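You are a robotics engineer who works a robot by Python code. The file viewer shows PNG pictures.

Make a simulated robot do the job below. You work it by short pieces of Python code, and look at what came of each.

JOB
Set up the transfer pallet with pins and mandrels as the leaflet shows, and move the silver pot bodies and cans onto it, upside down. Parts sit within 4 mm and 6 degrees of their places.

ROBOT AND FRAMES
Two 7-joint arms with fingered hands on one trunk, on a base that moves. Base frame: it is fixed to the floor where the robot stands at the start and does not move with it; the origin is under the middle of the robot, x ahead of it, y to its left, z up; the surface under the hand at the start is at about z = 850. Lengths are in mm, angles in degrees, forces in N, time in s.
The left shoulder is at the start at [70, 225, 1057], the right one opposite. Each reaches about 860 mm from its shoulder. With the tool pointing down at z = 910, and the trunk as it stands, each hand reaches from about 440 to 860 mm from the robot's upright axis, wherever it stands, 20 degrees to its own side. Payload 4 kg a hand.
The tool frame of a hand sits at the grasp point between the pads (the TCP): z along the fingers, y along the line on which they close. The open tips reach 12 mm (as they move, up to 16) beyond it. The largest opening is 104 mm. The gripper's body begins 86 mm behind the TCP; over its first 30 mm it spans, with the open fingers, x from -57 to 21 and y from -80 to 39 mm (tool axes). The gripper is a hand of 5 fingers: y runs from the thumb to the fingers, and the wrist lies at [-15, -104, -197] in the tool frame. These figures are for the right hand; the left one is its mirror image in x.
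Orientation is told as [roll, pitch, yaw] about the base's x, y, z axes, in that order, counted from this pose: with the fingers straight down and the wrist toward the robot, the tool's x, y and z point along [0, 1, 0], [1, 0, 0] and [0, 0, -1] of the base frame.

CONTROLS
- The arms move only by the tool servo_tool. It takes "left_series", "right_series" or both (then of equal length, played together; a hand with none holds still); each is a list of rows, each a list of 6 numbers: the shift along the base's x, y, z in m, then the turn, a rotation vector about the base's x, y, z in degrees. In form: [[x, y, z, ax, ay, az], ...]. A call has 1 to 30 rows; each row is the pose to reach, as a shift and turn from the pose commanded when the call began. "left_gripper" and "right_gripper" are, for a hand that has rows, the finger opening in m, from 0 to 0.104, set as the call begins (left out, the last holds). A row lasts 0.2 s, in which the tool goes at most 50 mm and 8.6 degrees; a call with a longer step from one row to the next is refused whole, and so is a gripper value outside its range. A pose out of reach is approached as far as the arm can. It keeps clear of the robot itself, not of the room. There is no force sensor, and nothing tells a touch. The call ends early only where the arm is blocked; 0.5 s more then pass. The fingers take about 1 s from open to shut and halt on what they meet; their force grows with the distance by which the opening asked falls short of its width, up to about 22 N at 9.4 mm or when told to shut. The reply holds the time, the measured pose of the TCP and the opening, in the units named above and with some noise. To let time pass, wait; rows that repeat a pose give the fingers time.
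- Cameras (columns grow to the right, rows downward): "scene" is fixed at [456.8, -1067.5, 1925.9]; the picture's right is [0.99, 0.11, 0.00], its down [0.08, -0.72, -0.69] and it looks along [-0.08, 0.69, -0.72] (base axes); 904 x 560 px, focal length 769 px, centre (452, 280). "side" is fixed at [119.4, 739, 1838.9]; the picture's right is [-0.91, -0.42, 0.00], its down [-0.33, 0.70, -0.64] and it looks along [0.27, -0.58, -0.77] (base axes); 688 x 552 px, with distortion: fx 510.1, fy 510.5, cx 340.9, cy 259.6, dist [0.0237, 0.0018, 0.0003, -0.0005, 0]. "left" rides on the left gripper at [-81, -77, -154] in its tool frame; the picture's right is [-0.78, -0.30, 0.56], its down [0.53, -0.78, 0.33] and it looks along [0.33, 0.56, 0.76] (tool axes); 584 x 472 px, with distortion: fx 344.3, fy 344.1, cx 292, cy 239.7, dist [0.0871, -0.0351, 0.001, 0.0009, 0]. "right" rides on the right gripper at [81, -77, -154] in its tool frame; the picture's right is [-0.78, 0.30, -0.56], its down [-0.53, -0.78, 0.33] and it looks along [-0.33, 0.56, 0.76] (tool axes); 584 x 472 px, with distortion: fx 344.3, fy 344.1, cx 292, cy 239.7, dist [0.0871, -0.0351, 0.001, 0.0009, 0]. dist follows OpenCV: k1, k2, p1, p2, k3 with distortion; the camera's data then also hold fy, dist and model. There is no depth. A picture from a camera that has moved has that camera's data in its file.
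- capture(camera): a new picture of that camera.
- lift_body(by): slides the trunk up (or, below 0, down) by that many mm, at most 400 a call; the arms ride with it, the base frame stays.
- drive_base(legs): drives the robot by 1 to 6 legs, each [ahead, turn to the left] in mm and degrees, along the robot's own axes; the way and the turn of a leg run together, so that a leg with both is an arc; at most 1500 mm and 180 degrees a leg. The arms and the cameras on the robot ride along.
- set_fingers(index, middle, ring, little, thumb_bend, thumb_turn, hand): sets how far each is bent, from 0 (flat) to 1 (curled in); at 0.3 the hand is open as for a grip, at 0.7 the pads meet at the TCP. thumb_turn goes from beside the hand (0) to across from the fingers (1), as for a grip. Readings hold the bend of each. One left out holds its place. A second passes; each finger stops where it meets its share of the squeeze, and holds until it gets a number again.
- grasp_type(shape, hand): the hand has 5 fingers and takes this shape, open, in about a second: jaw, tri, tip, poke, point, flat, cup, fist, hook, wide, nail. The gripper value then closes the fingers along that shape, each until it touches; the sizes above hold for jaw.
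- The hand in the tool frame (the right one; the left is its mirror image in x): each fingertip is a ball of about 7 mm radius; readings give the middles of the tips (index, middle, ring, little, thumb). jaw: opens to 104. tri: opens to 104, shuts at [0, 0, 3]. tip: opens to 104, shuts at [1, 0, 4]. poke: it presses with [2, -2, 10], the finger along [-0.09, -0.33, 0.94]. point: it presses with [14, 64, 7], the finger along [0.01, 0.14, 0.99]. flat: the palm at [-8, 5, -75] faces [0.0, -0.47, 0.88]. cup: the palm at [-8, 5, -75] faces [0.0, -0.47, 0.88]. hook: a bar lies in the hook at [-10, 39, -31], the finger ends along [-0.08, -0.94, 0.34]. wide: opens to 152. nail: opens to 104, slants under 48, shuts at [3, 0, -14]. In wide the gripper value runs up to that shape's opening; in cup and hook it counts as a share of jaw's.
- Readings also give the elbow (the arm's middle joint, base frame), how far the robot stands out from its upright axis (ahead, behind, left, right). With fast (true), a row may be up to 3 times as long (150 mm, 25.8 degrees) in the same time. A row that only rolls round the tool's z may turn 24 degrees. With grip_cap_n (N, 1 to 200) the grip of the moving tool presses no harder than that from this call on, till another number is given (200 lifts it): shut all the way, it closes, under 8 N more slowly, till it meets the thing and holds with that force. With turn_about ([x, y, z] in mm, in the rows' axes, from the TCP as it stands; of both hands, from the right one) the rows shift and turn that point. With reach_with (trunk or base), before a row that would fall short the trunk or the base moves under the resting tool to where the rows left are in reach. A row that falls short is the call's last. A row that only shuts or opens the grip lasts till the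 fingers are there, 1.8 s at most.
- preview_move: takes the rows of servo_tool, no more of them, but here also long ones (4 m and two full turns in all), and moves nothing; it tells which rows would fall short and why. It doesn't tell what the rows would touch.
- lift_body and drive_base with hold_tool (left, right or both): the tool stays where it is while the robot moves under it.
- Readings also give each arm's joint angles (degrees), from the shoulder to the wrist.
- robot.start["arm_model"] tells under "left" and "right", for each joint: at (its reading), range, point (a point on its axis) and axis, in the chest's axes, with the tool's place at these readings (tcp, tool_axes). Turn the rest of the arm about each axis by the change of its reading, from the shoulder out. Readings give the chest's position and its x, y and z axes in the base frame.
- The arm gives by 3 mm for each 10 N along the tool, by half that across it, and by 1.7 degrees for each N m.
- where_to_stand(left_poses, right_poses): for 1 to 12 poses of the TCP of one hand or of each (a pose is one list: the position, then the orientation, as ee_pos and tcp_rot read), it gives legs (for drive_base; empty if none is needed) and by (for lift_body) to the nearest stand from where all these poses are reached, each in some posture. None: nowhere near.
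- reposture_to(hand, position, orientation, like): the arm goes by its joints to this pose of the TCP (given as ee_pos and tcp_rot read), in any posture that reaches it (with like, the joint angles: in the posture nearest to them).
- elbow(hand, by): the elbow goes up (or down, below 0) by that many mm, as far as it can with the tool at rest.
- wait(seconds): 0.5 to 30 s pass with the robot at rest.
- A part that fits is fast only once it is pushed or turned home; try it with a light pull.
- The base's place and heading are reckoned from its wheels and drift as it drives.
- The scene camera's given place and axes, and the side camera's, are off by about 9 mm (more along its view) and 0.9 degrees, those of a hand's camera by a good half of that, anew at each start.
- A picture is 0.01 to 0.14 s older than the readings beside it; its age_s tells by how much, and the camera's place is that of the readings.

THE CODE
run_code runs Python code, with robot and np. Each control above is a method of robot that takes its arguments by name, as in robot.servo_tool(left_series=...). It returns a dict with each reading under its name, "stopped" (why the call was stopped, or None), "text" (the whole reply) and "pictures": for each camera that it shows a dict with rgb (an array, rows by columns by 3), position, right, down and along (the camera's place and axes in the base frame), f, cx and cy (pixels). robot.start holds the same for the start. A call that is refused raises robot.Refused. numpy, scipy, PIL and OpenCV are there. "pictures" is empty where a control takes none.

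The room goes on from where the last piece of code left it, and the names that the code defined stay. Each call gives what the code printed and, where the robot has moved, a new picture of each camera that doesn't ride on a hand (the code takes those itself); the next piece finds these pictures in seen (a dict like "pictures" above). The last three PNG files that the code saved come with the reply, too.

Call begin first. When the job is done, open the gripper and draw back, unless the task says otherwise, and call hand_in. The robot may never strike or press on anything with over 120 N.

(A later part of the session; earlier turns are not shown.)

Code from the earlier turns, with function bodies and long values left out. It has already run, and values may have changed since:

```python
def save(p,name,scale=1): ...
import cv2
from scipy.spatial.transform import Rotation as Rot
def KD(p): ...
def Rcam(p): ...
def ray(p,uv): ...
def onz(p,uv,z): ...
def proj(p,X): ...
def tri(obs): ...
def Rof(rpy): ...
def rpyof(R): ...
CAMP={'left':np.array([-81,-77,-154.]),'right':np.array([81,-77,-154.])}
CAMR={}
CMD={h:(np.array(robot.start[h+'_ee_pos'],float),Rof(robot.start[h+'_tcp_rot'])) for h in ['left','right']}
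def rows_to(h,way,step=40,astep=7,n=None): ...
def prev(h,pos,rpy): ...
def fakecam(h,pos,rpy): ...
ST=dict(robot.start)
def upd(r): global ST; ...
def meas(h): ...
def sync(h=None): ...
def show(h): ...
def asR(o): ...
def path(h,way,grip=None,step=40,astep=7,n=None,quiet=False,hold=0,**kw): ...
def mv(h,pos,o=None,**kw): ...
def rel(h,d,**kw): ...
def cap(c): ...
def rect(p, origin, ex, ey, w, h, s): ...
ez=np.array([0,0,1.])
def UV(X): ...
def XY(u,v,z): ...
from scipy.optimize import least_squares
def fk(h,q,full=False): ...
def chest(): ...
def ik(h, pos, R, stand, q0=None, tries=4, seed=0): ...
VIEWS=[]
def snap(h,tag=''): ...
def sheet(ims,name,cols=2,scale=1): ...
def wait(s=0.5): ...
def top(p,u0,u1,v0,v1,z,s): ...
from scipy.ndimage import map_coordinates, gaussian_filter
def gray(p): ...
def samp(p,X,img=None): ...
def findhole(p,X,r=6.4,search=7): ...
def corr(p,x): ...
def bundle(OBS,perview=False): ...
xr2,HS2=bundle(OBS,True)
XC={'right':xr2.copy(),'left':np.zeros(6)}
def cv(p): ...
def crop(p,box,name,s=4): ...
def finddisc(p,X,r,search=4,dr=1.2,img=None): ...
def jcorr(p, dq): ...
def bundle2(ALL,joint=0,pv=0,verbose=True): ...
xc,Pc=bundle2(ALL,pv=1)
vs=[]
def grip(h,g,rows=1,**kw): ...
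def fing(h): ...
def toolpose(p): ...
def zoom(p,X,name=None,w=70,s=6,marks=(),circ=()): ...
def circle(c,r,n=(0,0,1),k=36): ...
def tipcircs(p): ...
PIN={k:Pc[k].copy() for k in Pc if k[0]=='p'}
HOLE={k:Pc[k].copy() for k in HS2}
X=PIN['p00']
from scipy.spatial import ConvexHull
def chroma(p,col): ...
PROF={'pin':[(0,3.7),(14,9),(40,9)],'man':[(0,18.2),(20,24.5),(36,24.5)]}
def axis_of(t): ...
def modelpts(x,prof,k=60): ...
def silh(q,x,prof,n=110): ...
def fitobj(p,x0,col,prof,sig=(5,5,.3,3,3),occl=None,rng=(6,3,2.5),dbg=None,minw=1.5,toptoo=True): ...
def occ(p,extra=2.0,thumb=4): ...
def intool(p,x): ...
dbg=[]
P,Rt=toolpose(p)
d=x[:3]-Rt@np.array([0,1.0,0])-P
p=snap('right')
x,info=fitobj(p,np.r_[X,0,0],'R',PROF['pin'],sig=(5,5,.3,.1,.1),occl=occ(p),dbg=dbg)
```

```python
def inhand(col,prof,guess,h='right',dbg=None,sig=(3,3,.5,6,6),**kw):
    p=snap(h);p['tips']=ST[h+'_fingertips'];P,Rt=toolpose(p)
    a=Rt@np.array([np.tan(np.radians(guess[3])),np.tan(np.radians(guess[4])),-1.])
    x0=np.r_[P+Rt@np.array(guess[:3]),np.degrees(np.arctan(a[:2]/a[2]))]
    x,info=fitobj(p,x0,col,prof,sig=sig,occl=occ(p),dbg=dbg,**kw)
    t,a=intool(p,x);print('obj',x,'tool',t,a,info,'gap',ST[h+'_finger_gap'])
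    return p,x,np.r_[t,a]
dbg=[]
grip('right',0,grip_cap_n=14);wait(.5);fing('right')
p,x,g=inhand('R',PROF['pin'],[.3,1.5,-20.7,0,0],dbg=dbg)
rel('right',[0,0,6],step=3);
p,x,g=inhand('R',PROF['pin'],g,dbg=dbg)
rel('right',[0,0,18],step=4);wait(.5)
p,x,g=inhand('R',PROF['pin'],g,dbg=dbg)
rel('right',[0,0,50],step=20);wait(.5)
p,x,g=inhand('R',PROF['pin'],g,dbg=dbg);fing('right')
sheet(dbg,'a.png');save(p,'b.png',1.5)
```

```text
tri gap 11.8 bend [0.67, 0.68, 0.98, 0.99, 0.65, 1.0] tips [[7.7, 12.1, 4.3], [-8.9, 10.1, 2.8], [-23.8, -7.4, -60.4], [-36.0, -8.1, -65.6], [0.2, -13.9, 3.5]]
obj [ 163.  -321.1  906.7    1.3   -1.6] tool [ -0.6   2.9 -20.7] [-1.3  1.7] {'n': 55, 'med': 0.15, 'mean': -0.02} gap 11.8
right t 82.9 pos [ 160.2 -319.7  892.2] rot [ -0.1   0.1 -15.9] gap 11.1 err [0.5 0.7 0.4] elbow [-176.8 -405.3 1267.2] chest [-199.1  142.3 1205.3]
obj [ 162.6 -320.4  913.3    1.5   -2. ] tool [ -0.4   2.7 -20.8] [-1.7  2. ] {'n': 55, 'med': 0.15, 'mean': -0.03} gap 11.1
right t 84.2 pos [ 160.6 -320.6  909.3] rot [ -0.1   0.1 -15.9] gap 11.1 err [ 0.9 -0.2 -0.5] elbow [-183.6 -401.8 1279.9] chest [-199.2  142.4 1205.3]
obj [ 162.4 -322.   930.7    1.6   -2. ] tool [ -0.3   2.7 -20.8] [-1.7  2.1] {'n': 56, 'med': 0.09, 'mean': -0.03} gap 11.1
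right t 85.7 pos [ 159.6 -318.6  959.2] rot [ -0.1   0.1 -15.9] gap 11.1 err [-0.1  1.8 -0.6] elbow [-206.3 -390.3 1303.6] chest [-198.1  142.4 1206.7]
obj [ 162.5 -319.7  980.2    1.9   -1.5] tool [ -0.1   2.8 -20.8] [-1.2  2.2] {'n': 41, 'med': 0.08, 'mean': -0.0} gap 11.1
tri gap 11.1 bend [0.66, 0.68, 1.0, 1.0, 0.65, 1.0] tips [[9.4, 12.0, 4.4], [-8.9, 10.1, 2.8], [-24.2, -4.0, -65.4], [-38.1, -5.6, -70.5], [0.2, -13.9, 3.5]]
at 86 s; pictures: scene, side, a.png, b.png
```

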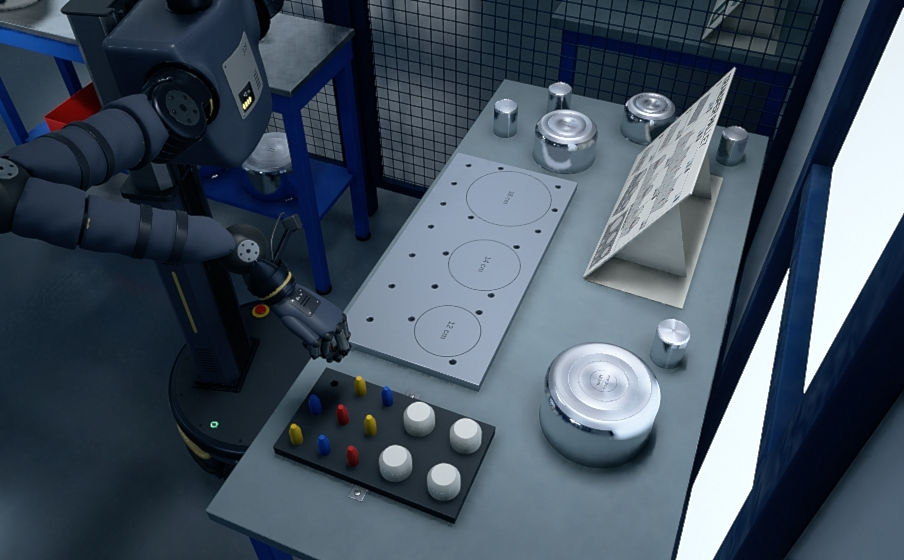

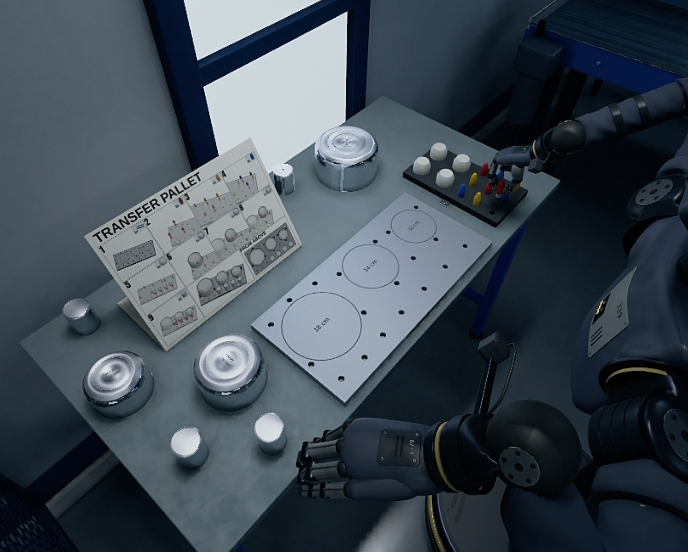

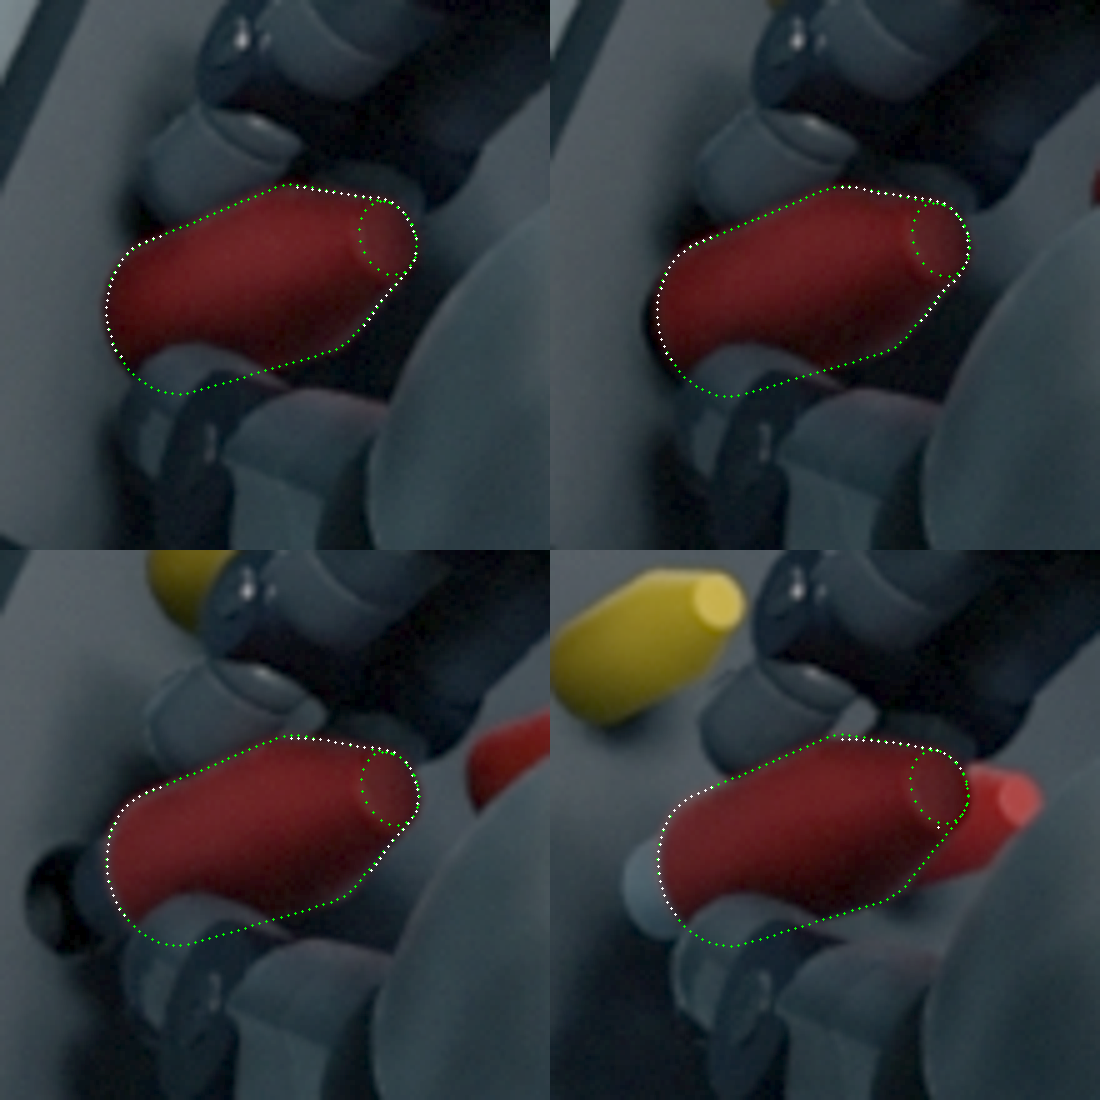

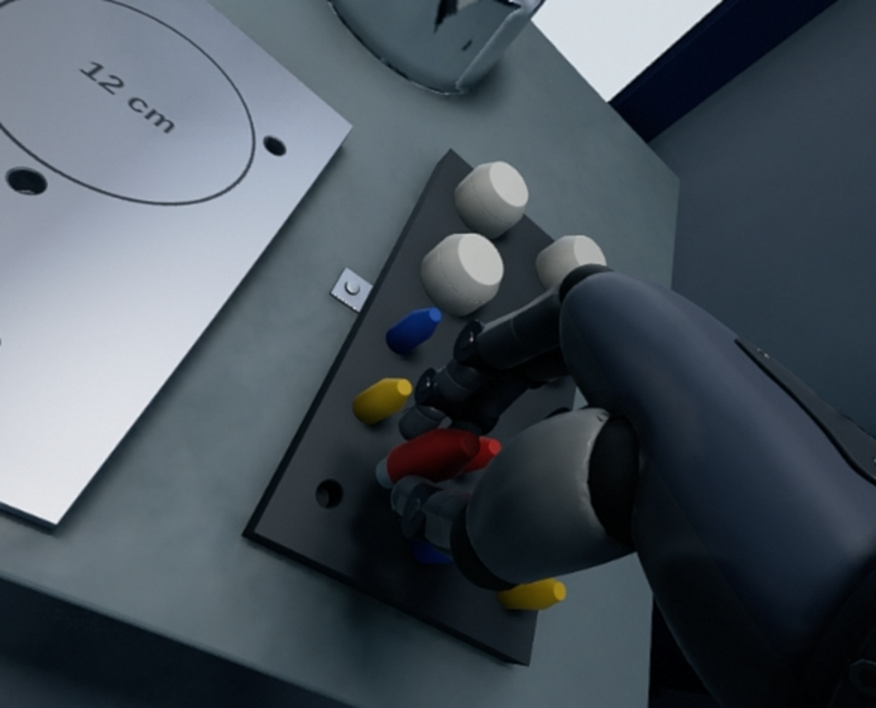

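```python
ZP=867.6
for k in HOLE: HOLE[k][2]=ZP
CEN={n:np.mean([HOLE[n+str(i)] for i in (1,2,3)],0) for n in 'RYB'};RAD={'R':90.,'Y':70.,'B':60.}
HM=np.zeros((472,584),'u1');cv2.fillPoly(HM,[np.array([(300,472),(290,395),(250,355),(240,310),(258,265),(277,240),(303,208),(368,185),(385,170),(584,280),(584,472)],'i4')],1)
HMO=np.zeros((472,584),'u1');cv2.fillPoly(HMO,[np.array([(215,472),(215,400),(285,350),(288,205),(368,185),(385,170),(584,280),(584,472)],'i4')],1)
def ridge(p,q,c,r,R_=3.5,mask=None,n=150):
    t=np.linspace(0,2*np.pi,n,endpoint=False);D=np.c_[np.cos(t),np.sin(t),0*t];rs=np.arange(-R_-2,R_+2.01,.2)
    X=c+D[:,None]*(r+rs)[None,:,None]
    cc=(X[:,len(rs)//2]-q['position'])@Rcam(q);vis=(cc[:,2]>50)&(np.hypot(cc[:,0],cc[:,1])/np.abs(cc[:,2])<1.2)
    uv=proj(q,X.reshape(-1,3)).reshape(n,-1,2)
    V=map_coordinates(gray(p),[uv[...,1],uv[...,0]],order=1,cval=np.nan);ok=vis&~np.isnan(V).any(1)
    if mask is not None: ok&=map_coordinates(mask,[uv[...,1],uv[...,0]],order=0).max(1)==0
    V=gaussian_filter(np.nan_to_num(V),(0,1.5));k=10
    Lf,Rg,Ce=V[:,:-2*k],V[:,2*k:],V[:,k:-k];dep=np.minimum(Lf,Rg)-Ce;j=dep.argmax(1);i=np.arange(n)
    ok&=(dep[i,j]>.16*Lf[i,j])&(np.abs(Lf[i,j]-Rg[i,j])<.25*Lf[i,j])&(Lf[i,j]>40)&(j>0)&(j<dep.shape[1]-1)
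    out=[]
    for a in np.where(ok)[0]:
        seg=V[a,j[a]:j[a]+2*k+1];base=np.linspace(seg[0],seg[-1],len(seg));w=np.clip(base-seg-.4*(base-seg).max(),0,None)
        out.append(c+D[a]*(r+(w*rs[j[a]:j[a]+2*k+1]).sum()/w.sum()))
    return proj(q,np.array(out)) if len(out)>1 else np.zeros((0,2))
USED=set()
def locpal(p,mask=None,verbose=True,R0_=3.5,circles='RYB'):
    q0=cv(p);x=np.zeros(6);piv=toolpose(p)[0].copy();piv[2]=ZP
    def mk(x):
        R=Rot.from_rotvec(x[3:],degrees=True).as_matrix();q=dict(q0);q['position']=R@(q0['position']-piv)+piv+x[:3];q['right'],q['down'],q['along']=(R@Rcam(q0)).T;return q
    for R_ in (R0_,1.5):
        q=mk(x);E={n:ridge(p,q,CEN[n],RAD[n],R_,mask) for n in circles};hs={}
        for k,X in HOLE.items():
            if k in USED: continue
            d=findhole(q,X,search=R_)
            if d and d['rms']<.33:
                if mask is not None:
                    u=proj(q,circle(d['X'],7,k=12))
                    if map_coordinates(mask,[u[:,1],u[:,0]],order=0).max()>0: continue
                hs[k]=d['uv']
        def f(x):
            q=mk(x);res=[]
            for n in E:
                if len(E[n])>1: res.append((np.linalg.norm(onz(q,E[n],ZP)-CEN[n],axis=1)-RAD[n])/.3)
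            for k in hs: res.append((onz(q,hs[k],ZP)-HOLE[k])[:2]/.25)
            r=np.concatenate(res+[np.zeros(1)]);r=np.sign(r)*np.sqrt(np.log1p(r*r))
            return np.r_[r,x[:2]/5,x[2]/1.0,x[3:]/.2]
        o=least_squares(f,x);x=o.x
    q=mk(x)
    if verbose:
        print('loc',np.round(x,2).tolist(),{n:(len(E[n]),round(float(np.median(np.abs(np.linalg.norm(onz(q,E[n],ZP)-CEN[n],axis=1)-RAD[n]))),2)) for n in E if len(E[n])>1},{k:np.round((onz(q,hs[k],ZP)-HOLE[k])[:2],1).tolist() for k in hs})
    return q,x,E,hs
for i in [1,2,3,4,5,6,7,8,9,10]:
    q,x,E,hs=locpal(VIEWS[i],HMO)
    for n in E:
        if len(E[n])>70:
            Pn=onz(q,E[n],ZP)[:,:2];o=least_squares(lambda t:np.linalg.norm(Pn-t[:2],axis=1)-t[2],[*CEN[n][:2],RAD[n]],loss='soft_l1',f_scale=.2);print('    ',n,np.round(o.x-[*CEN[n][:2],RAD[n]],2).tolist())
print(CEN)
gin=np.array([-0.35,2.7,-20.8,-1.7,2.05])
def poseFor(g,bottom,L,yaw):
    # tool pose so that held part (top at g[:3], tilt g[3:5] in tool) is vertical, with point L below its top at 'bottom'
    a=np.array([np.tan(np.radians(g[3])),np.tan(np.radians(g[4])),-1.]);a/=np.linalg.norm(a)
    R=Rof((0,0,yaw));aw=R@a;ax=np.cross(aw,ez);R=Rot.from_rotvec(ax/max(1e-9,np.linalg.norm(ax))*np.arcsin(np.linalg.norm(ax))).as_matrix()@R
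    return np.array(bottom)+[0,0,L]-R@np.array(g[:3]),R
Pt,Rt=poseFor(gin,HOLE['R1']+[0,0,40],40,15)
path('right',[((220,-250,980),(0,0,-10)),(Pt+[0,0,50],Rt),(Pt,Rt)]);wait(1)
dbg=[]
p,x,g=inhand('R',PROF['pin'],gin,dbg=dbg);q,xl,E,hs=locpal(p,HM)
print(ST['right_joint angles'])
save(p,'b.png',1.5);zoom(p,x[:3]-[0,0,45],'a.png',circ=[circle(HOLE['R1']-xl[:3],6.5),circle(x[:3]-axis_of(x[3:])*54,6)])
```

```text
loc [0.16, 0.6, -0.29, -0.62, -1.15, -0.13] {'Y': (77, 0.14), 'B': (141, 0.12)} {'Y2': [0.2, -1.0], 'B1': [0.3, -0.8], 'B3': [-0.8, -0.2], 'M4': [-0.7, 0.3], 'd3': [-0.5, -1.0]}
     Y [0.05, 0.08, -0.09]
     B [-0.23, -0.68, -0.48]
loc [-2.02, -0.88, 2.64, -0.2, -0.1, -0.33] {'R': (16, 0.54), 'Y': (150, 0.04), 'B': (25, 0.76)} {'Y1': [0.6, 0.1], 'Y2': [-0.4, -1.1], 'Y3': [-0.9, 0.5], 'B1': [-0.8, -1.5], 'd2': [1.2, 0.3], 'd3': [-1.5, -0.2]}
     Y [0.02, -0.01, -0.03]
loc [-0.85, 0.86, 1.89, -0.91, -0.06, -0.42] {'R': (65, 0.1), 'Y': (88, 0.06)} {'R1': [0.5, 0.2], 'R3': [0.1, 1.4], 'Y1': [0.6, 0.3], 'Y3': [-0.6, 1.1], 'd1': [0.2, -0.3]}
     Y [-0.02, 0.04, -0.09]
loc [-1.67, 0.53, 2.05, -0.04, -0.15, -0.14] {'R': (110, 0.03)} {'R2': [-0.3, 0.8], 'R3': [-1.1, -0.2], 'd1': [0.8, 0.0]}
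     R [-0.0, 0.01, -0.02]
loc [-2.39, 0.37, 0.71, 0.03, -0.3, -0.16] {'R': (100, 0.05)} {'R3': [-1.2, -0.4], 'M1': [-1.8, -0.1], 'd1': [0.5, 0.1], 'd4': [-1.2, 0.3], 'd5': [-1.5, 0.1], 'd6': [-1.8, -0.1]}
     R [-0.01, 0.03, -0.03]
loc [-0.77, -0.33, 0.42, -0.69, -0.88, -0.06] {'R': (114, 0.1), 'Y': (71, 0.08)} {'R1': [0.6, 1.2], 'R3': [-0.9, 0.5], 'Y1': [0.1, 0.7], 'Y3': [-0.8, 1.0], 'M1': [-0.7, 0.4], 'd1': [0.0, 1.1], 'd2': [0.6, 0.9], 'd5': [-0.8, -0.3], 'd6': [-0.7, 0.1]}
     R [-0.05, 0.67, -0.46]
     Y [-0.04, 0.16, -0.2]
loc [-2.11, 0.44, 3.02, 0.03, -0.25, -0.23] {'Y': (150, 0.06), 'B': (19, 0.48)} {'Y1': [0.7, 0.2], 'Y2': [-0.3, -0.9], 'Y3': [-1.1, 0.3], 'B1': [-0.8, -1.2], 'M2': [-1.7, 0.2], 'M3': [-1.9, 0.1], 'd2': [1.4, 0.7], 'd3': [-1.5, -0.1]}
     Y [-0.0, 0.01, -0.03]
loc [-0.84, 0.45, -0.57, -0.3, -0.77, -0.03] {'R': (38, 0.86), 'Y': (118, 0.13), 'B': (41, 0.27)} {'R1': [-0.0, 1.0], 'R3': [-1.4, -0.4], 'Y1': [-0.2, 0.4], 'Y3': [-1.1, -0.2], 'B3': [-1.0, 0.2], 'M2': [-1.3, -0.3], 'M3': [-1.4, -0.0], 'd2': [0.1, 0.7], 'd3': [-0.8, 0.2], 'd6': [-1.6, -1.1]}
     Y [0.07, 0.31, -0.25]
loc [-0.98, -1.64, 5.27, -0.67, -0.14, -0.21] {'R': (69, 0.32), 'Y': (150, 0.09), 'B': (10, 0.94)} {'R1': [0.7, -0.0], 'R3': [-0.4, 0.3], 'Y1': [0.4, 0.0], 'Y2': [-0.1, -1.1], 'Y3': [-0.8, -0.0], 'B1': [-0.5, -1.7], 'M1': [-1.0, 0.4], 'M2': [-1.6, 0.0], 'M3': [-2.1, -0.6], 'd1': [0.5, -0.2], 'd3': [-1.3, -0.9]}
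     Y [-0.02, -0.03, -0.08]
loc [-3.33, -0.77, 3.73, -0.0, -0.08, -0.3] {'Y': (17, 0.65), 'B': (150, 0.06)} {'Y2': [1.6, 0.4], 'B1': [1.3, -0.0], 'B2': [-1.0, -1.1], 'B3': [-0.7, 0.1], 'M4': [-1.8, 0.2]}
     B [0.01, -0.02, -0.03]
{'R': array([418.9, 194.6, 867.6]), 'Y': array([385.7,  -8.9, 867.6]), 'B': array([ 335.8, -181.6,  867.6])}
right t 90.4 pos [513.9 167.  926.9] rot [-2.1 -2.1 15. ] gap 9.1 err [-0.2  1.4  0.2] elbow [ 175.8  -74.  1095.5] chest [-199.9  142.8 1207.2]
obj [514.8 168.5 947.8  -2.8   1.6] tool [  0.9   1.2 -20.8] [ 0.3 -0.1] {'n': 46, 'med': 0.2, 'mean': 0.04} gap 9.1
loc [-0.58, -0.41, 0.12, 0.0, 0.04, -0.08] {'R': (55, 0.03)} {'d1': [0.8, 0.1]}
[68.6, 1.0, -63.5, 53.8, 35.2, -63.8, 33.2]
at 91 s; pictures: scene, side, b.png, a.png
```

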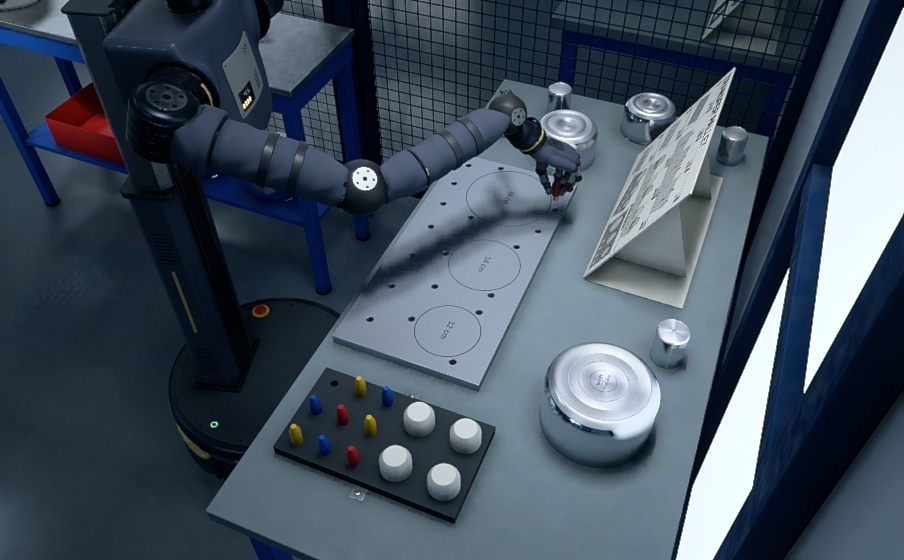

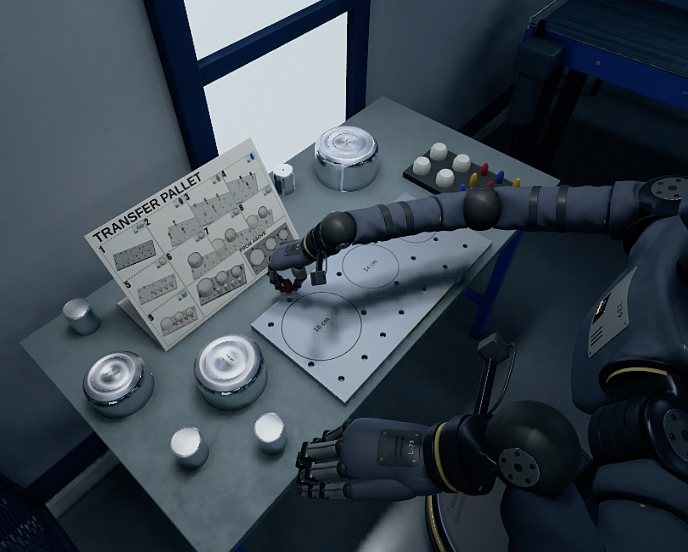

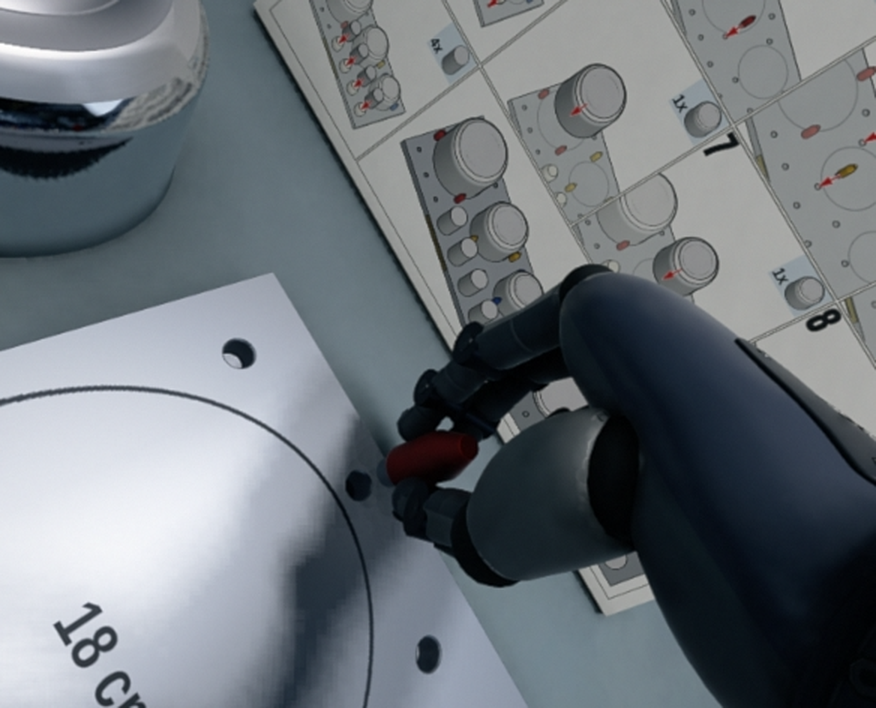

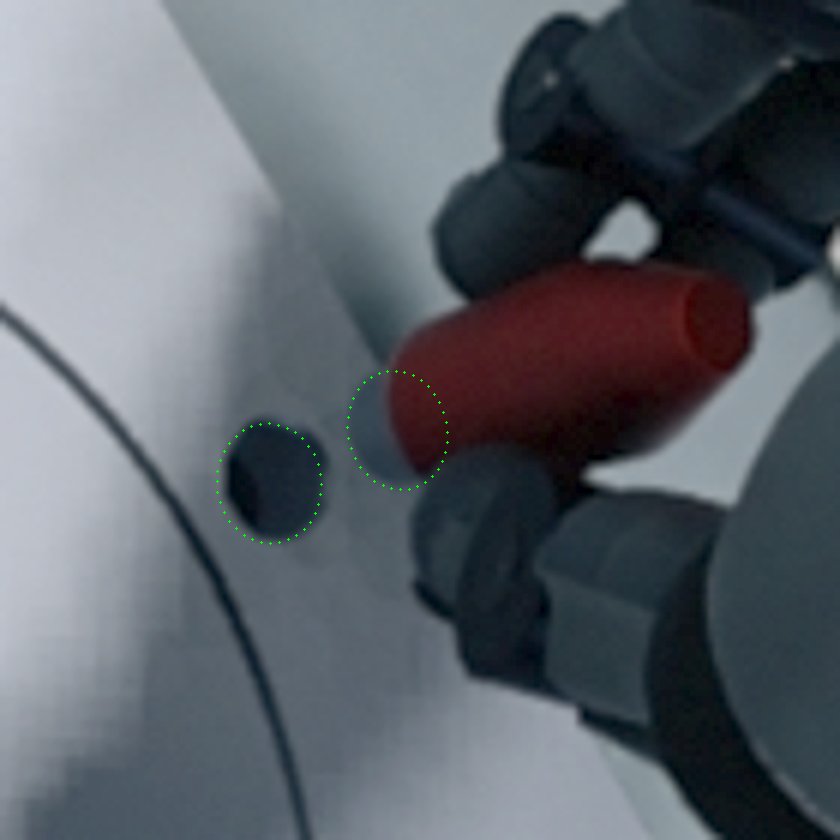

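```python
fing('right')
rr={n:[] for n in 'RYB'}
for i in [1,2,3,4,5,6,7,8,9,10]:
    p_=VIEWS[i];q,xl,E,hs=locpal(p_,HMO,verbose=False)
    q,xl,_,hs=locpal(p_,HMO,circles='')
    for n in E:
        if len(E[n])>70:
            Pn=onz(q,E[n],ZP)[:,:2];o=least_squares(lambda t:np.linalg.norm(Pn-t[:2],axis=1)-t[2],[*CEN[n][:2],RAD[n]],loss='soft_l1',f_scale=.2);rr[n].append(o.x);print('    ',n,np.round(o.x-[*CEN[n][:2],RAD[n]],2).tolist())
wait(2);fing('right')
p,x,g=inhand('R',PROF['pin'],g)
```

```text
tri gap 9.1 bend [0.67, 0.69, 1.0, 1.0, 0.66, 1.0] tips [[8.9, 10.5, 3.9], [-9.4, 9.2, 3.5], [-24.2, -4.0, -65.4], [-38.1, -5.6, -70.5], [0.2, -13.9, 3.5]]
loc [0.93, 0.92, 0.32, 0.05, -0.05, 0.14] {} {'Y2': [-0.1, -0.1], 'B1': [0.1, 0.1], 'B3': [-0.0, 0.1], 'M4': [-0.1, 0.0], 'd3': [0.2, -0.1]}
     Y [0.06, 0.38, -0.9]
     B [-0.1, 0.12, -0.9]
loc [0.35, -0.66, -0.4, -0.03, 0.02, 0.01] {} {'Y1': [0.0, 0.0], 'Y2': [0.0, -0.1], 'Y3': [0.1, -0.0], 'B1': [-0.0, -0.1], 'd2': [-0.0, 0.1], 'd3': [-0.0, 0.1]}
     Y [0.24, 0.18, -0.73]
loc [-0.12, -0.25, -0.35, -0.04, 0.04, -0.01] {} {'R1': [-0.0, -0.0], 'R3': [-0.0, -0.0], 'Y1': [0.1, -0.0], 'Y3': [-0.0, 0.0], 'd1': [0.0, 0.0]}
     Y [0.09, -0.2, -0.73]
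loc [-0.33, 0.34, -0.04, -0.0, 0.02, 0.04] {} {'R2': [-0.0, 0.0], 'R3': [0.0, 0.0], 'd1': [0.0, -0.1]}
     R [0.28, 0.08, -0.75]
loc [-0.51, 0.46, -0.2, 0.01, 0.06, -0.06] {} {'R3': [0.2, -0.1], 'M1': [0.0, 0.1], 'd1': [0.0, 0.0], 'd4': [-0.0, -0.0], 'd5': [-0.0, 0.0], 'd6': [-0.1, -0.0]}
     R [0.54, 0.35, -0.75]
loc [0.02, -1.08, 0.5, -0.06, 0.05, -0.03] {} {'R1': [0.1, 0.0], 'R3': [-0.1, -0.1], 'Y1': [-0.1, 0.1], 'Y3': [-0.0, 0.3], 'M1': [0.0, -0.3], 'd1': [-0.0, -0.0], 'd2': [0.0, 0.0], 'd5': [0.0, 0.1], 'd6': [0.1, -0.1]}
     R [0.29, 0.68, -0.78]
     Y [0.23, 0.04, -0.83]
loc [-0.13, 0.29, 0.57, 0.02, 0.08, -0.01] {} {'Y1': [0.0, -0.0], 'Y2': [0.1, 0.0], 'Y3': [-0.1, -0.1], 'B1': [0.0, 0.0], 'M2': [-0.1, -0.2], 'M3': [0.1, 0.1], 'd2': [0.0, -0.0], 'd3': [-0.1, 0.2]}
     Y [0.22, 0.12, -0.74]
loc [0.11, 0.34, -0.05, 0.01, -0.14, -0.03] {} {'R1': [-0.2, 0.1], 'R3': [-0.0, 0.0], 'Y1': [0.1, -0.1], 'Y3': [0.1, -0.1], 'B3': [-0.0, 0.1], 'M2': [-0.0, -0.0], 'M3': [-0.2, -0.1], 'd2': [0.0, -0.1], 'd3': [0.2, 0.1], 'd6': [0.1, 0.1]}
     Y [0.53, 0.37, -0.69]
loc [0.61, -0.46, 0.19, -0.1, -0.03, -0.05] {} {'R1': [-0.0, -0.0], 'R3': [0.1, 0.0], 'Y1': [0.0, 0.1], 'Y2': [-0.1, 0.0], 'Y3': [0.1, 0.0], 'B1': [-0.2, -0.0], 'M1': [0.0, 0.1], 'M2': [-0.0, -0.0], 'M3': [0.1, -0.1], 'd1': [-0.1, 0.0], 'd3': [-0.0, -0.1]}
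     Y [0.15, 0.42, -0.7]
loc [-0.7, 0.47, -0.16, -0.04, 0.07, -0.0] {} {'Y2': [-0.0, -0.1], 'B1': [0.3, 0.0], 'B2': [-0.9, 0.3], 'B3': [0.1, -0.0], 'M4': [-0.1, -0.1]}
     B [-0.07, 0.44, -0.8]
tri gap 9.1 bend [0.67, 0.69, 1.0, 1.0, 0.66, 1.0] tips [[8.9, 10.5, 3.9], [-9.4, 9.2, 3.5], [-24.2, -4.0, -65.4], [-38.1, -5.6, -70.5], [0.2, -13.9, 3.5]]
obj [515.  168.4 947.8  -2.6   1.6] tool [  0.9   1.3 -20.8] [0.3 0.2] {'n': 43, 'med': 0.3, 'mean': 0.03} gap 9.1
at 93 s; pictures: scene, side
```

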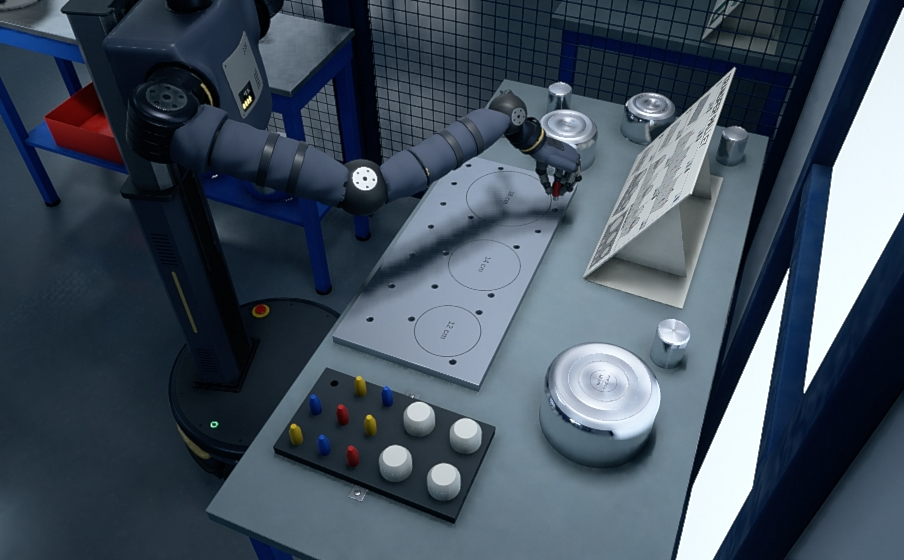

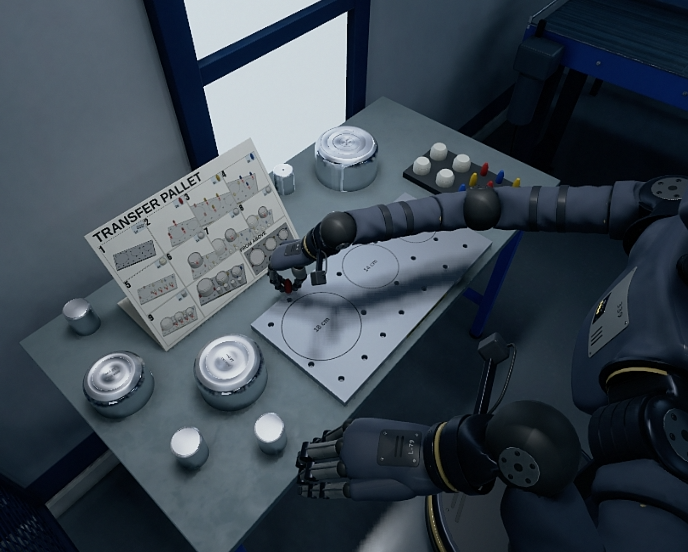

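```python
RAD={'R':89.25,'Y':69.25,'B':59.2}
CEN={'R':np.array([419.25,194.9,ZP]),'Y':np.array([385.9,-8.7,ZP]),'B':np.array([335.75,-181.3,ZP])}
ea=HOLE['M1']-HOLE['M4'];ea/=np.linalg.norm(ea);eb=np.array([ea[1],-ea[0],0]);print('pallet yaw',np.degrees(np.arctan2(eb[1],eb[0])))
old={k:v.copy() for k,v in HOLE.items()}
for k in HOLE: HOLE[k]=old[k]+[.22,.25,0]
c30=np.sqrt(3)/2
for k,(a,b) in dict(R1=(0,1),R2=(c30,-.5),R3=(-c30,-.5),Y1=(c30,.5),Y2=(-c30,.5),Y3=(0,-1),B1=(c30,.5),B2=(-c30,.5),B3=(0,-1)).items():
    X=CEN[k[0]]+{'R':101,'Y':81,'B':71}[k[0]]*(a*ea+b*eb);print(k,np.round(X-HOLE[k],2).tolist());HOLE[k]=X
for k in HOLE: print(k,round((HOLE[k]-CEN['R'])@ea,2),round((HOLE[k]-CEN['R'])@eb,2),end=' | ')
print()
def occ(p,thumb=4):
    P,Rt=toolpose(p);q=cv(p);o=[]
    tips=p.get('tips',ST[p['hand']+'_fingertips'])
    for dz in (1,-8,-16):
        c=P+Rt@(np.array(tips[4])+[0,0,dz]);o.append((proj(q,c),(7+thumb)*344/np.linalg.norm(c-q['position'])))
    return o
dbg=[]
p,x,g=inhand('R',PROF['pin'],g,dbg=dbg)
Pt,Rt=poseFor(g,HOLE['R1']+[0,0,36],40,15);mv('right',Pt,Rt);wait(1)
p,x,g=inhand('R',PROF['pin'],g,dbg=dbg);q,xl,E,hs=locpal(p,HM)
def palpt(p,q,X):
    # pallet-frame point -> coordinates in the calibrated camera's world
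    q0=cv(p);return q0['position']+Rcam(q0)@(Rcam(q).T@(np.array(X)-q['position']))
Hh=palpt(p,q,HOLE['R1']);print('hole',Hh,'stub',x[:3]-axis_of(x[3:])*54)
dbg.append(zoom(p,x[:3]-[0,0,50],None,w=55,s=5,circ=[circle(Hh,6.5),circle(x[:3]-axis_of(x[3:])*54,6)]))
sheet(dbg,'a.png')
```

```text
pallet yaw -16.15081737307568
R1 [0.09, 0.15, 0.0]
R2 [0.02, 0.07, 0.0]
R3 [0.18, -0.15, 0.0]
Y1 [-0.21, -0.09, 0.0]
Y2 [0.11, -0.02, 0.0]
Y3 [0.17, -0.15, 0.0]
B1 [-0.06, -0.14, 0.0]
B2 [-0.87, 0.19, 0.0]
B3 [0.01, -0.05, 0.0]
R1 -0.0 101.0 | R2 87.47 -50.5 | R3 -87.47 -50.5 | Y1 -134.69 65.1 | Y2 -274.99 65.1 | Y3 -204.84 -56.4 | B1 -323.09 59.94 | B2 -446.07 59.94 | B3 -384.58 -46.56 | M1 -144.64 -115.12 | M2 -234.6 -115.26 | M3 -324.47 -115.46 | M4 -414.43 -115.12 | d1 74.75 84.88 | d2 -75.0 89.65 | d3 -294.7 -40.6 | d4 70.3 -119.66 | d5 0.23 -124.79 | d6 -69.71 -120.01 | 
obj [514.7 168.4 947.7  -2.5   2. ] tool [  0.9   1.  -20.7] [0.7 0.3] {'n': 66, 'med': 0.32, 'mean': 0.05} gap 9.1
right t 94.1 pos [515.3 167.6 923.1] rot [ 0.4 -0.4 15. ] gap 9.1 err [-0.3  1.7  0.2] elbow [ 179.2  -73.9 1095. ] chest [-199.6  142.5 1207.2]
obj [516.7 166.3 943.8  -0.6  -1.3] tool [  0.4   0.8 -20.7] [-0.3 -0.4] {'n': 66, 'med': 0.35, 'mean': 0.06} gap 9.2
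loc [-0.27, 1.0, -0.6, 0.0, -0.05, 0.02] {'R': (55, 0.02)} {'d1': [0.0, -0.0]}
hole [516.5 165.8 868.2] stub [517.3 167.5 889.8]
at 95 s; pictures: scene, side, a.png
```

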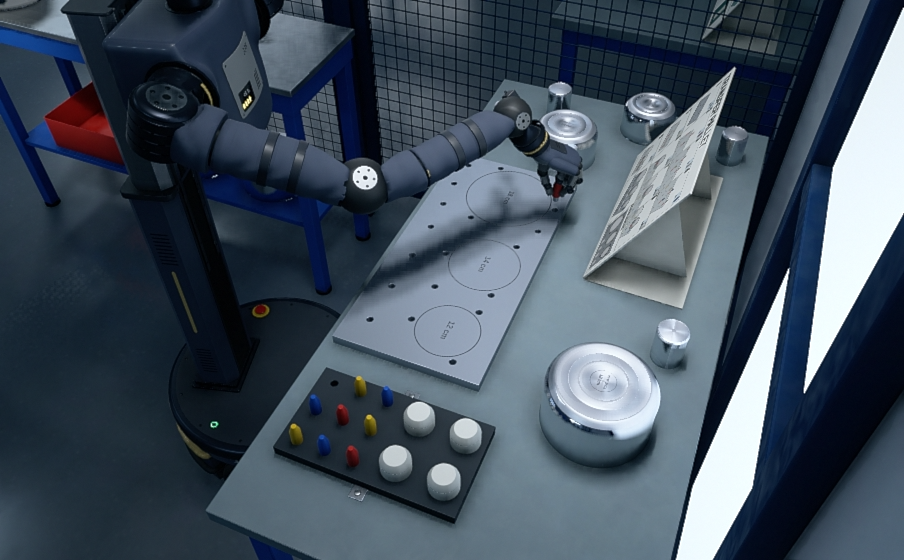

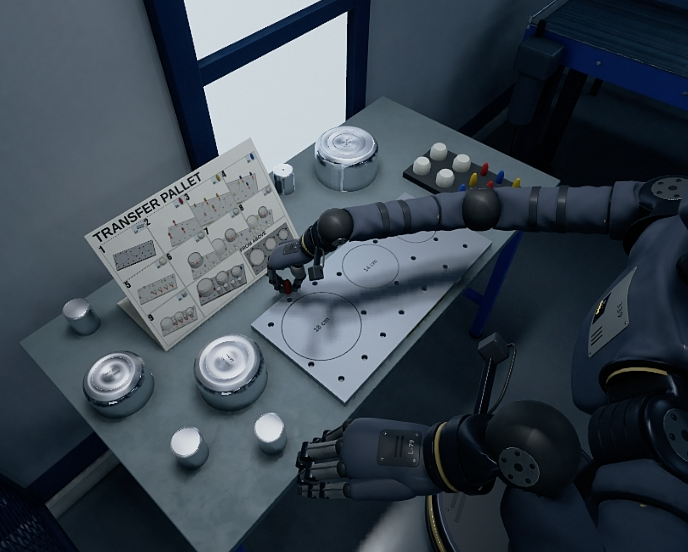

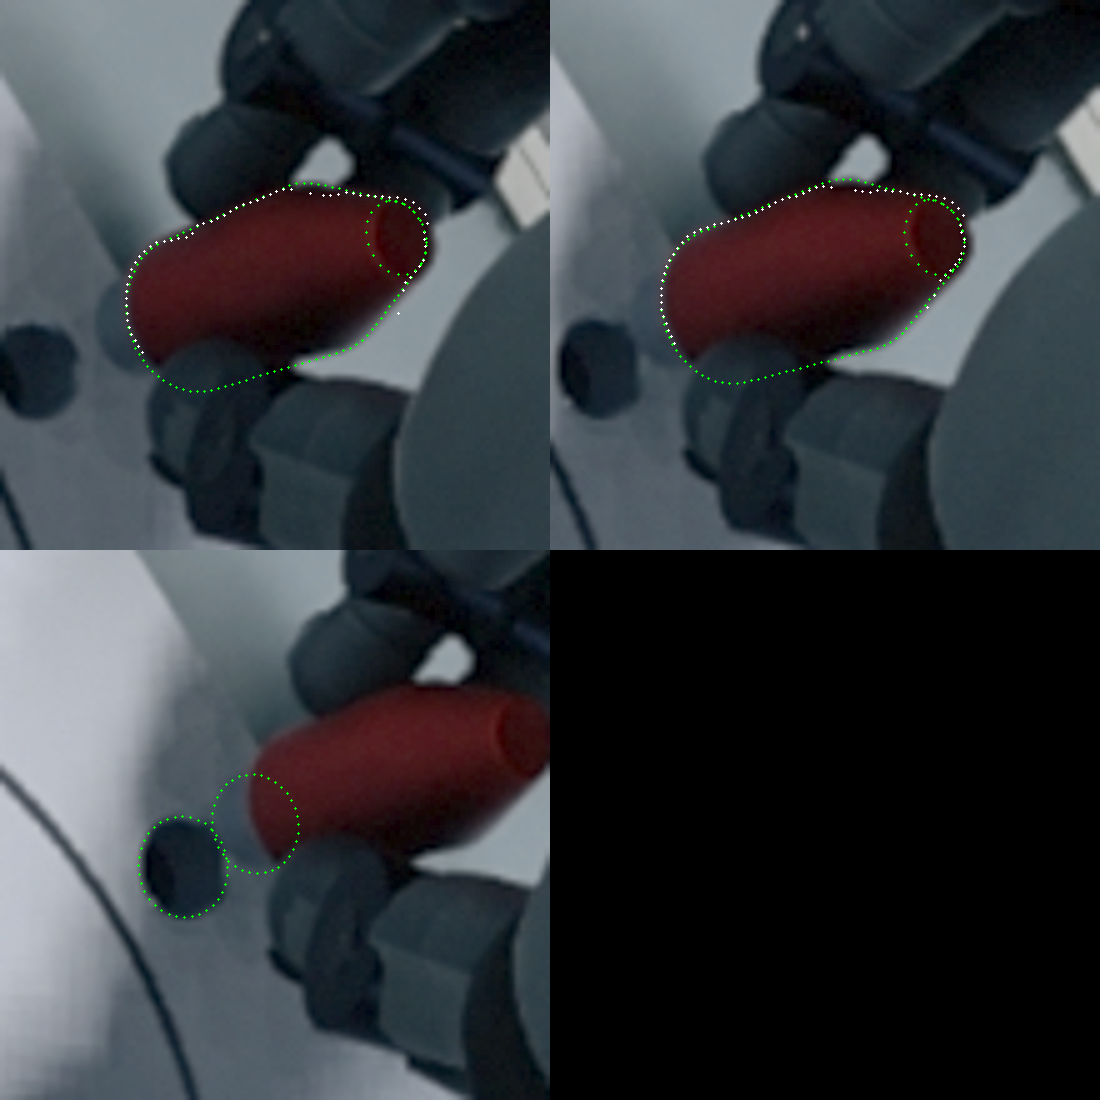

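```python
def nchroma(V,col):
    R,G,B=V[...,0],V[...,1],V[...,2];s=R+G+B+25
    if col=='R': return (R-(G+B)/2)/s
    if col=='Y': return ((R+G)/2-B)/s
    if col=='B': return (B-(R+G)/2)/s
    if col=='W': return (R-B)/s*3+np.log(s)*.3
def fitobj(p,x0,col,prof,sig=(5,5,.3,3,3),occl=None,rng=(6,3,2.),dbg=None,minw=2.0,gate=.06):
    q=cv(p);A=gaussian_filter(p['rgb'].astype(float),(.5,.5,0));x0=np.array(x0,float);x=x0.copy()
    for R_ in rng:
        ia,ib,w,P,N=silh(q,x,prof)
        ts=np.arange(-R_-2.5,R_+2.51,.25);S=P[:,None]+N[:,None]*ts[None,:,None]
        V=np.stack([map_coordinates(A[...,c],[S[...,1],S[...,0]],order=1) for c in range(3)],-1)
        G=np.linalg.norm(V[:,4:]-V[:,:-4],axis=-1)[:,8:-8];nc=nchroma(V,col);dc=nc[:,:-20]-nc[:,20:];tt=ts[10:-10]
        sc=G*np.clip(dc/(np.maximum(dc.max(1),1e-3)[:,None]),0,1)**2
        j=sc.argmax(1);i=np.arange(len(j));g=G[i,j]
        Gp=np.clip(G-.75*g[:,None],0,None)*(np.abs(tt[None]-tt[j][:,None])<1.3);t=(Gp*tt).sum(1)/(Gp.sum(1)+1e-9)
        ok=(g>minw)&(j>0)&(j<len(tt)-1)&(dc[i,j]>gate)
        if occl is not None:
            for c,r in occl: ok&=np.linalg.norm(P-c,axis=1)>r
        E=P+N*t[:,None]
        def f(y):
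            uv=proj(q,modelpts(y,prof));Q=uv[ia]*(1-w[:,None])+uv[ib]*w[:,None]
            r=((Q-E)*N).sum(1)[ok]/.4
            r=np.sign(r)*np.sqrt(np.log1p(r*r))
            return np.r_[r,(y-x0)/np.array(sig)*2]
        o=least_squares(f,x,x_scale=1.);x=o.x
    uv=proj(q,modelpts(x,prof));Q=uv[ia]*(1-w[:,None])+uv[ib]*w[:,None];r=((Q-E)*N).sum(1)
    info=dict(n=int(ok.sum()),med=round(float(np.median(np.abs(r[ok]))),2),mean=round(float(np.median(r[ok])),2))
    if dbg is not None:
        c=np.round(proj(q,x[:3]-[0,0,20])).astype(int);W=55 if prof is PROF['pin'] else 80;s=5 if prof is PROF['pin'] else 3.5;box=(c[0]-W,c[1]-W,c[0]+W,c[1]+W)
        im=(255*(crop(p,box,None,s)/255.)**.65).astype('u1')
        T=lambda u:tuple(int(round(v)) for v in (u-np.array(box[:2])+.5)*s-.5)
        for u in Q: cv2.circle(im,T(u),1,(0,255,0),-1)
        for u in E[ok]: cv2.circle(im,T(u),1,(255,255,255),-1)
        for u in proj(q,circle(x[:3],prof[0][1],axis_of(x[3:5]),20)): cv2.circle(im,T(u),1,(0,255,0),-1)
        dbg.append(im)
    return x,info
def refit(p,col,prof,guess,dbg=None,sig=(3,3,.5,6,6),**kw):
    P,Rt=toolpose(p)
    a=Rt@np.array([np.tan(np.radians(guess[3])),np.tan(np.radians(guess[4])),-1.])
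    x0=np.r_[P+Rt@np.array(guess[:3]),np.degrees(np.arctan(a[:2]/a[2]))]
    x,info=fitobj(p,x0,col,prof,sig=sig,occl=occ(p),dbg=dbg,**kw)
    t,a=intool(p,x);print('obj',x,'tool',t,a,info)
    return x,np.r_[t,a]
dbg=[]
for p_ in [v for v in VIEWS if 'tips' in v]:
    x,g=refit(p_,'R',PROF['pin'],[0,2,-20.8,0,0],dbg=dbg);a=np.radians(g[3:]);print('     stub in tool',g[:2]-54*np.tan(a))
sheet([dbg[2],dbg[3],dbg[-2],dbg[-1]],'a.png')
```

```text
obj [ 163.1 -321.1  906.9    2.1   -2.7] tool [ -0.5   3.1 -20.9] [-2.1  2.8] {'n': 74, 'med': 0.15, 'mean': -0.06}
     stub in tool [1.5 0.5]
obj [ 162.6 -320.6  913.5    1.6   -2.6] tool [ -0.5   2.8 -20.9] [-2.3  2.3] {'n': 73, 'med': 0.18, 'mean': -0.05}
     stub in tool [1.6 0.7]
obj [ 162.5 -322.2  930.8    2.    -3. ] tool [ -0.5   2.9 -20.8] [-2.6  2.8] {'n': 73, 'med': 0.17, 'mean': -0.02}
     stub in tool [1.9 0.2]
obj [ 162.6 -319.3  980.3    2.3   -0.4] tool [  0.3   2.8 -20.8] [-0.   2.3] {'n': 59, 'med': 0.11, 'mean': -0.02}
     stub in tool [0.3 0.6]
obj [515.5 167.5 947.9  -2.1   0.4] tool [ -0.2   1.6 -20.8] [-1.1  0.4] {'n': 72, 'med': 0.12, 'mean': 0.01}
     stub in tool [0.8 1.3]
obj [515.6 167.5 947.8  -1.9   0.4] tool [ -0.2   1.7 -20.8] [-1.   0.5] {'n': 72, 'med': 0.16, 'mean': 0.01}
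     stub in tool [0.7 1.2]
obj [515.7 167.5 947.9  -1.8   0.4] tool [ -0.2   1.7 -20.8] [-1.1  0.6] {'n': 72, 'med': 0.14, 'mean': -0.01}
     stub in tool [0.8 1.1]
obj [517.5 165.6 943.9   0.5  -2. ] tool [ -0.5   1.4 -20.8] [-1.3  0.4] {'n': 72, 'med': 0.15, 'mean': 0.02}
     stub in tool [0.8 1. ]
at 95 s; pictures: a.png
```

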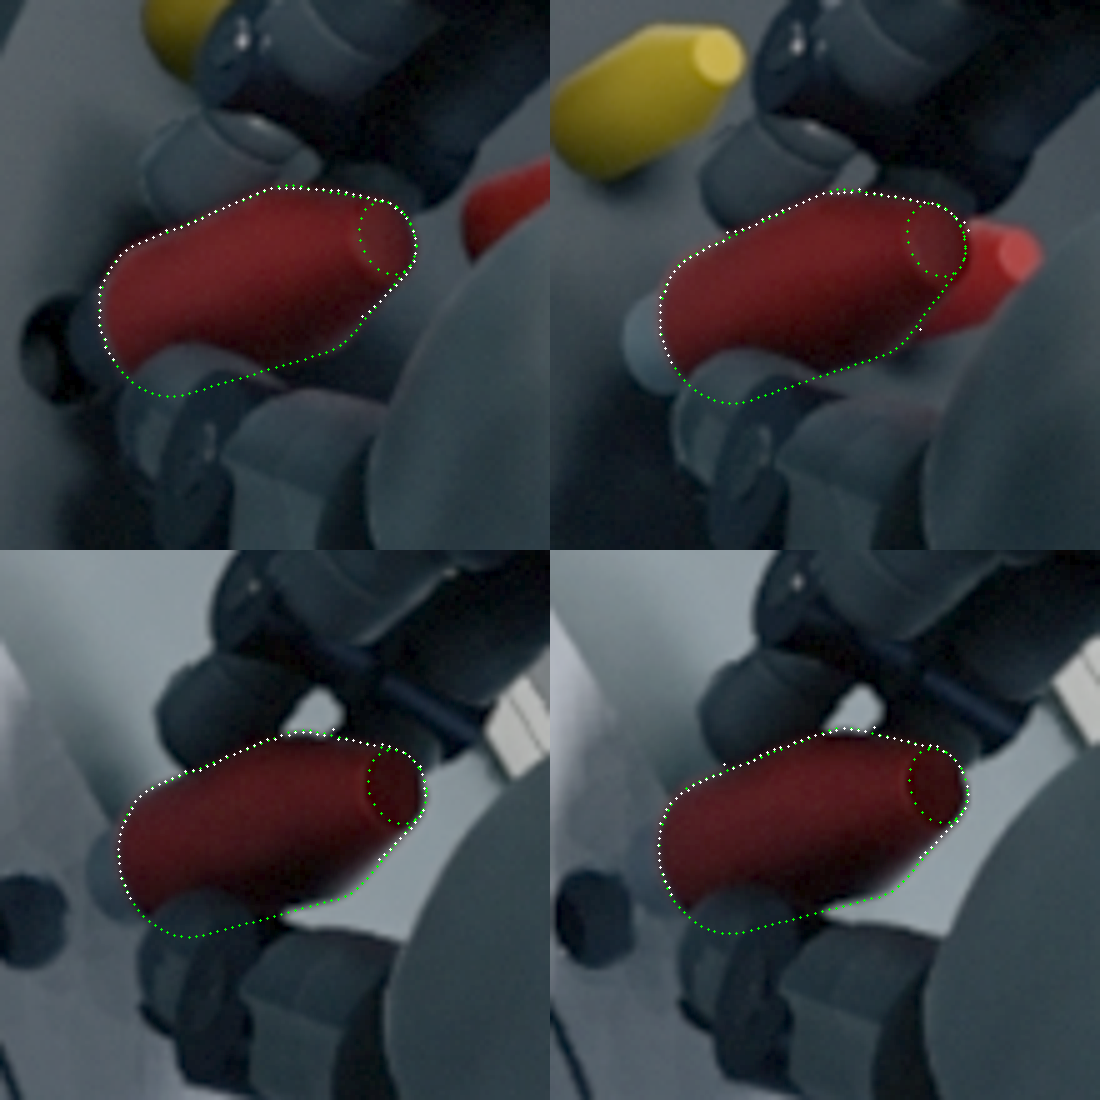

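```python
def look(col,prof,g,hole,L=54,h='right',dbg=None,sig=(3,3,.5,6,6),verbose=True,mask=None,**kw):
    p=snap(h);p['tips']=ST[h+'_fingertips']
    P,Rt=toolpose(p)
    a=Rt@np.array([np.tan(np.radians(g[3])),np.tan(np.radians(g[4])),-1.])
    x0=np.r_[P+Rt@np.array(g[:3]),np.degrees(np.arctan(a[:2]/a[2]))]
    x,info=fitobj(p,x0,col,prof,sig=sig,occl=occ(p),dbg=dbg,**kw)
    t,a=intool(p,x);g2=np.r_[t,a]
    q,xl,E,hs=locpal(p,HM if mask is None else mask,verbose=False)
    Hh=palpt(p,q,HOLE[hole]);stub=x[:3]-axis_of(x[3:])*L
    if verbose: print('  tool',g2,'tilt',x[3:],'stub-hole',np.round(stub-Hh,2).tolist(),info,'loc',np.round(xl[:3],1).tolist(),sum(len(e) for e in E.values()),list(hs),'gap',ST[h+'_finger_gap'])
    return dict(p=p,x=x,g=g2,H=Hh,stub=stub,d=stub-Hh,info=info,xl=xl)
def level(h,o,dz=0,tilt=True,gain=1.):
    # rotate about the stub so the part is vertical, shift it over the hole
    P,R=CMD[h];Pm=toolpose(o['p'])[0]
    a=axis_of(o['x'][3:]);ax=np.cross(a,ez);dR=Rot.from_rotvec(ax if tilt else 0*ax).as_matrix()
    lever=Pm-o['stub'];sh=dR@lever-lever-gain*np.array([o['d'][0],o['d'][1],0])+[0,0,dz]
    mv(h,P+sh,dR@R,step=6,quiet=True);wait(.5)
PP=PROF['pin']
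o=look('R',PP,g,'R1');level('right',o,-8)
o=look('R',PP,o['g'],'R1');level('right',o,-(o['d'][2]-4),tilt=False)
dbg=[]
o=look('R',PP,o['g'],'R1');level('right',o,0,tilt=False)
o=look('R',PP,o['g'],'R1',dbg=dbg)
def zs(o): return zoom(o['p'],o['stub'],None,w=55,s=5,circ=[circle(o['H'],6.5),circle(o['stub'],6)])
dbg.append(zs(o));sheet(dbg,'a.png')
```

```text
tool [ -0.5   1.5 -20.8  -1.3   0.5] tilt [ 0.5 -2.1] stub-hole [0.52, 1.72, 21.76] {'n': 72, 'med': 0.15, 'mean': 0.0} loc [-0.3, 1.0, -0.6] 54 ['d1'] gap 9.2
  tool [ -0.6   1.5 -20.7  -1.5   0.5] tilt [-0.1 -0.1] stub-hole [0.44, 0.46, 13.37] {'n': 72, 'med': 0.17, 'mean': 0.06} loc [0.5, 1.0, -1.5] 52 ['d1'] gap 9.2
  tool [ -0.9   1.5 -20.6  -3.2   0.7] tilt [ 0.4 -1.7] stub-hole [-0.53, 0.67, 4.03] {'n': 73, 'med': 0.17, 'mean': 0.01} loc [-0.0, 0.2, -0.9] 45 ['d1'] gap 8.9
  tool [ -1.    1.6 -20.6  -3.2   0.7] tilt [ 0.5 -1.8] stub-hole [0.02, -0.33, 3.29] {'n': 73, 'med': 0.15, 'mean': 0.01} loc [0.4, 0.8, 0.5] 45 ['d1'] gap 8.9
at 99 s; pictures: scene, side, a.png
```

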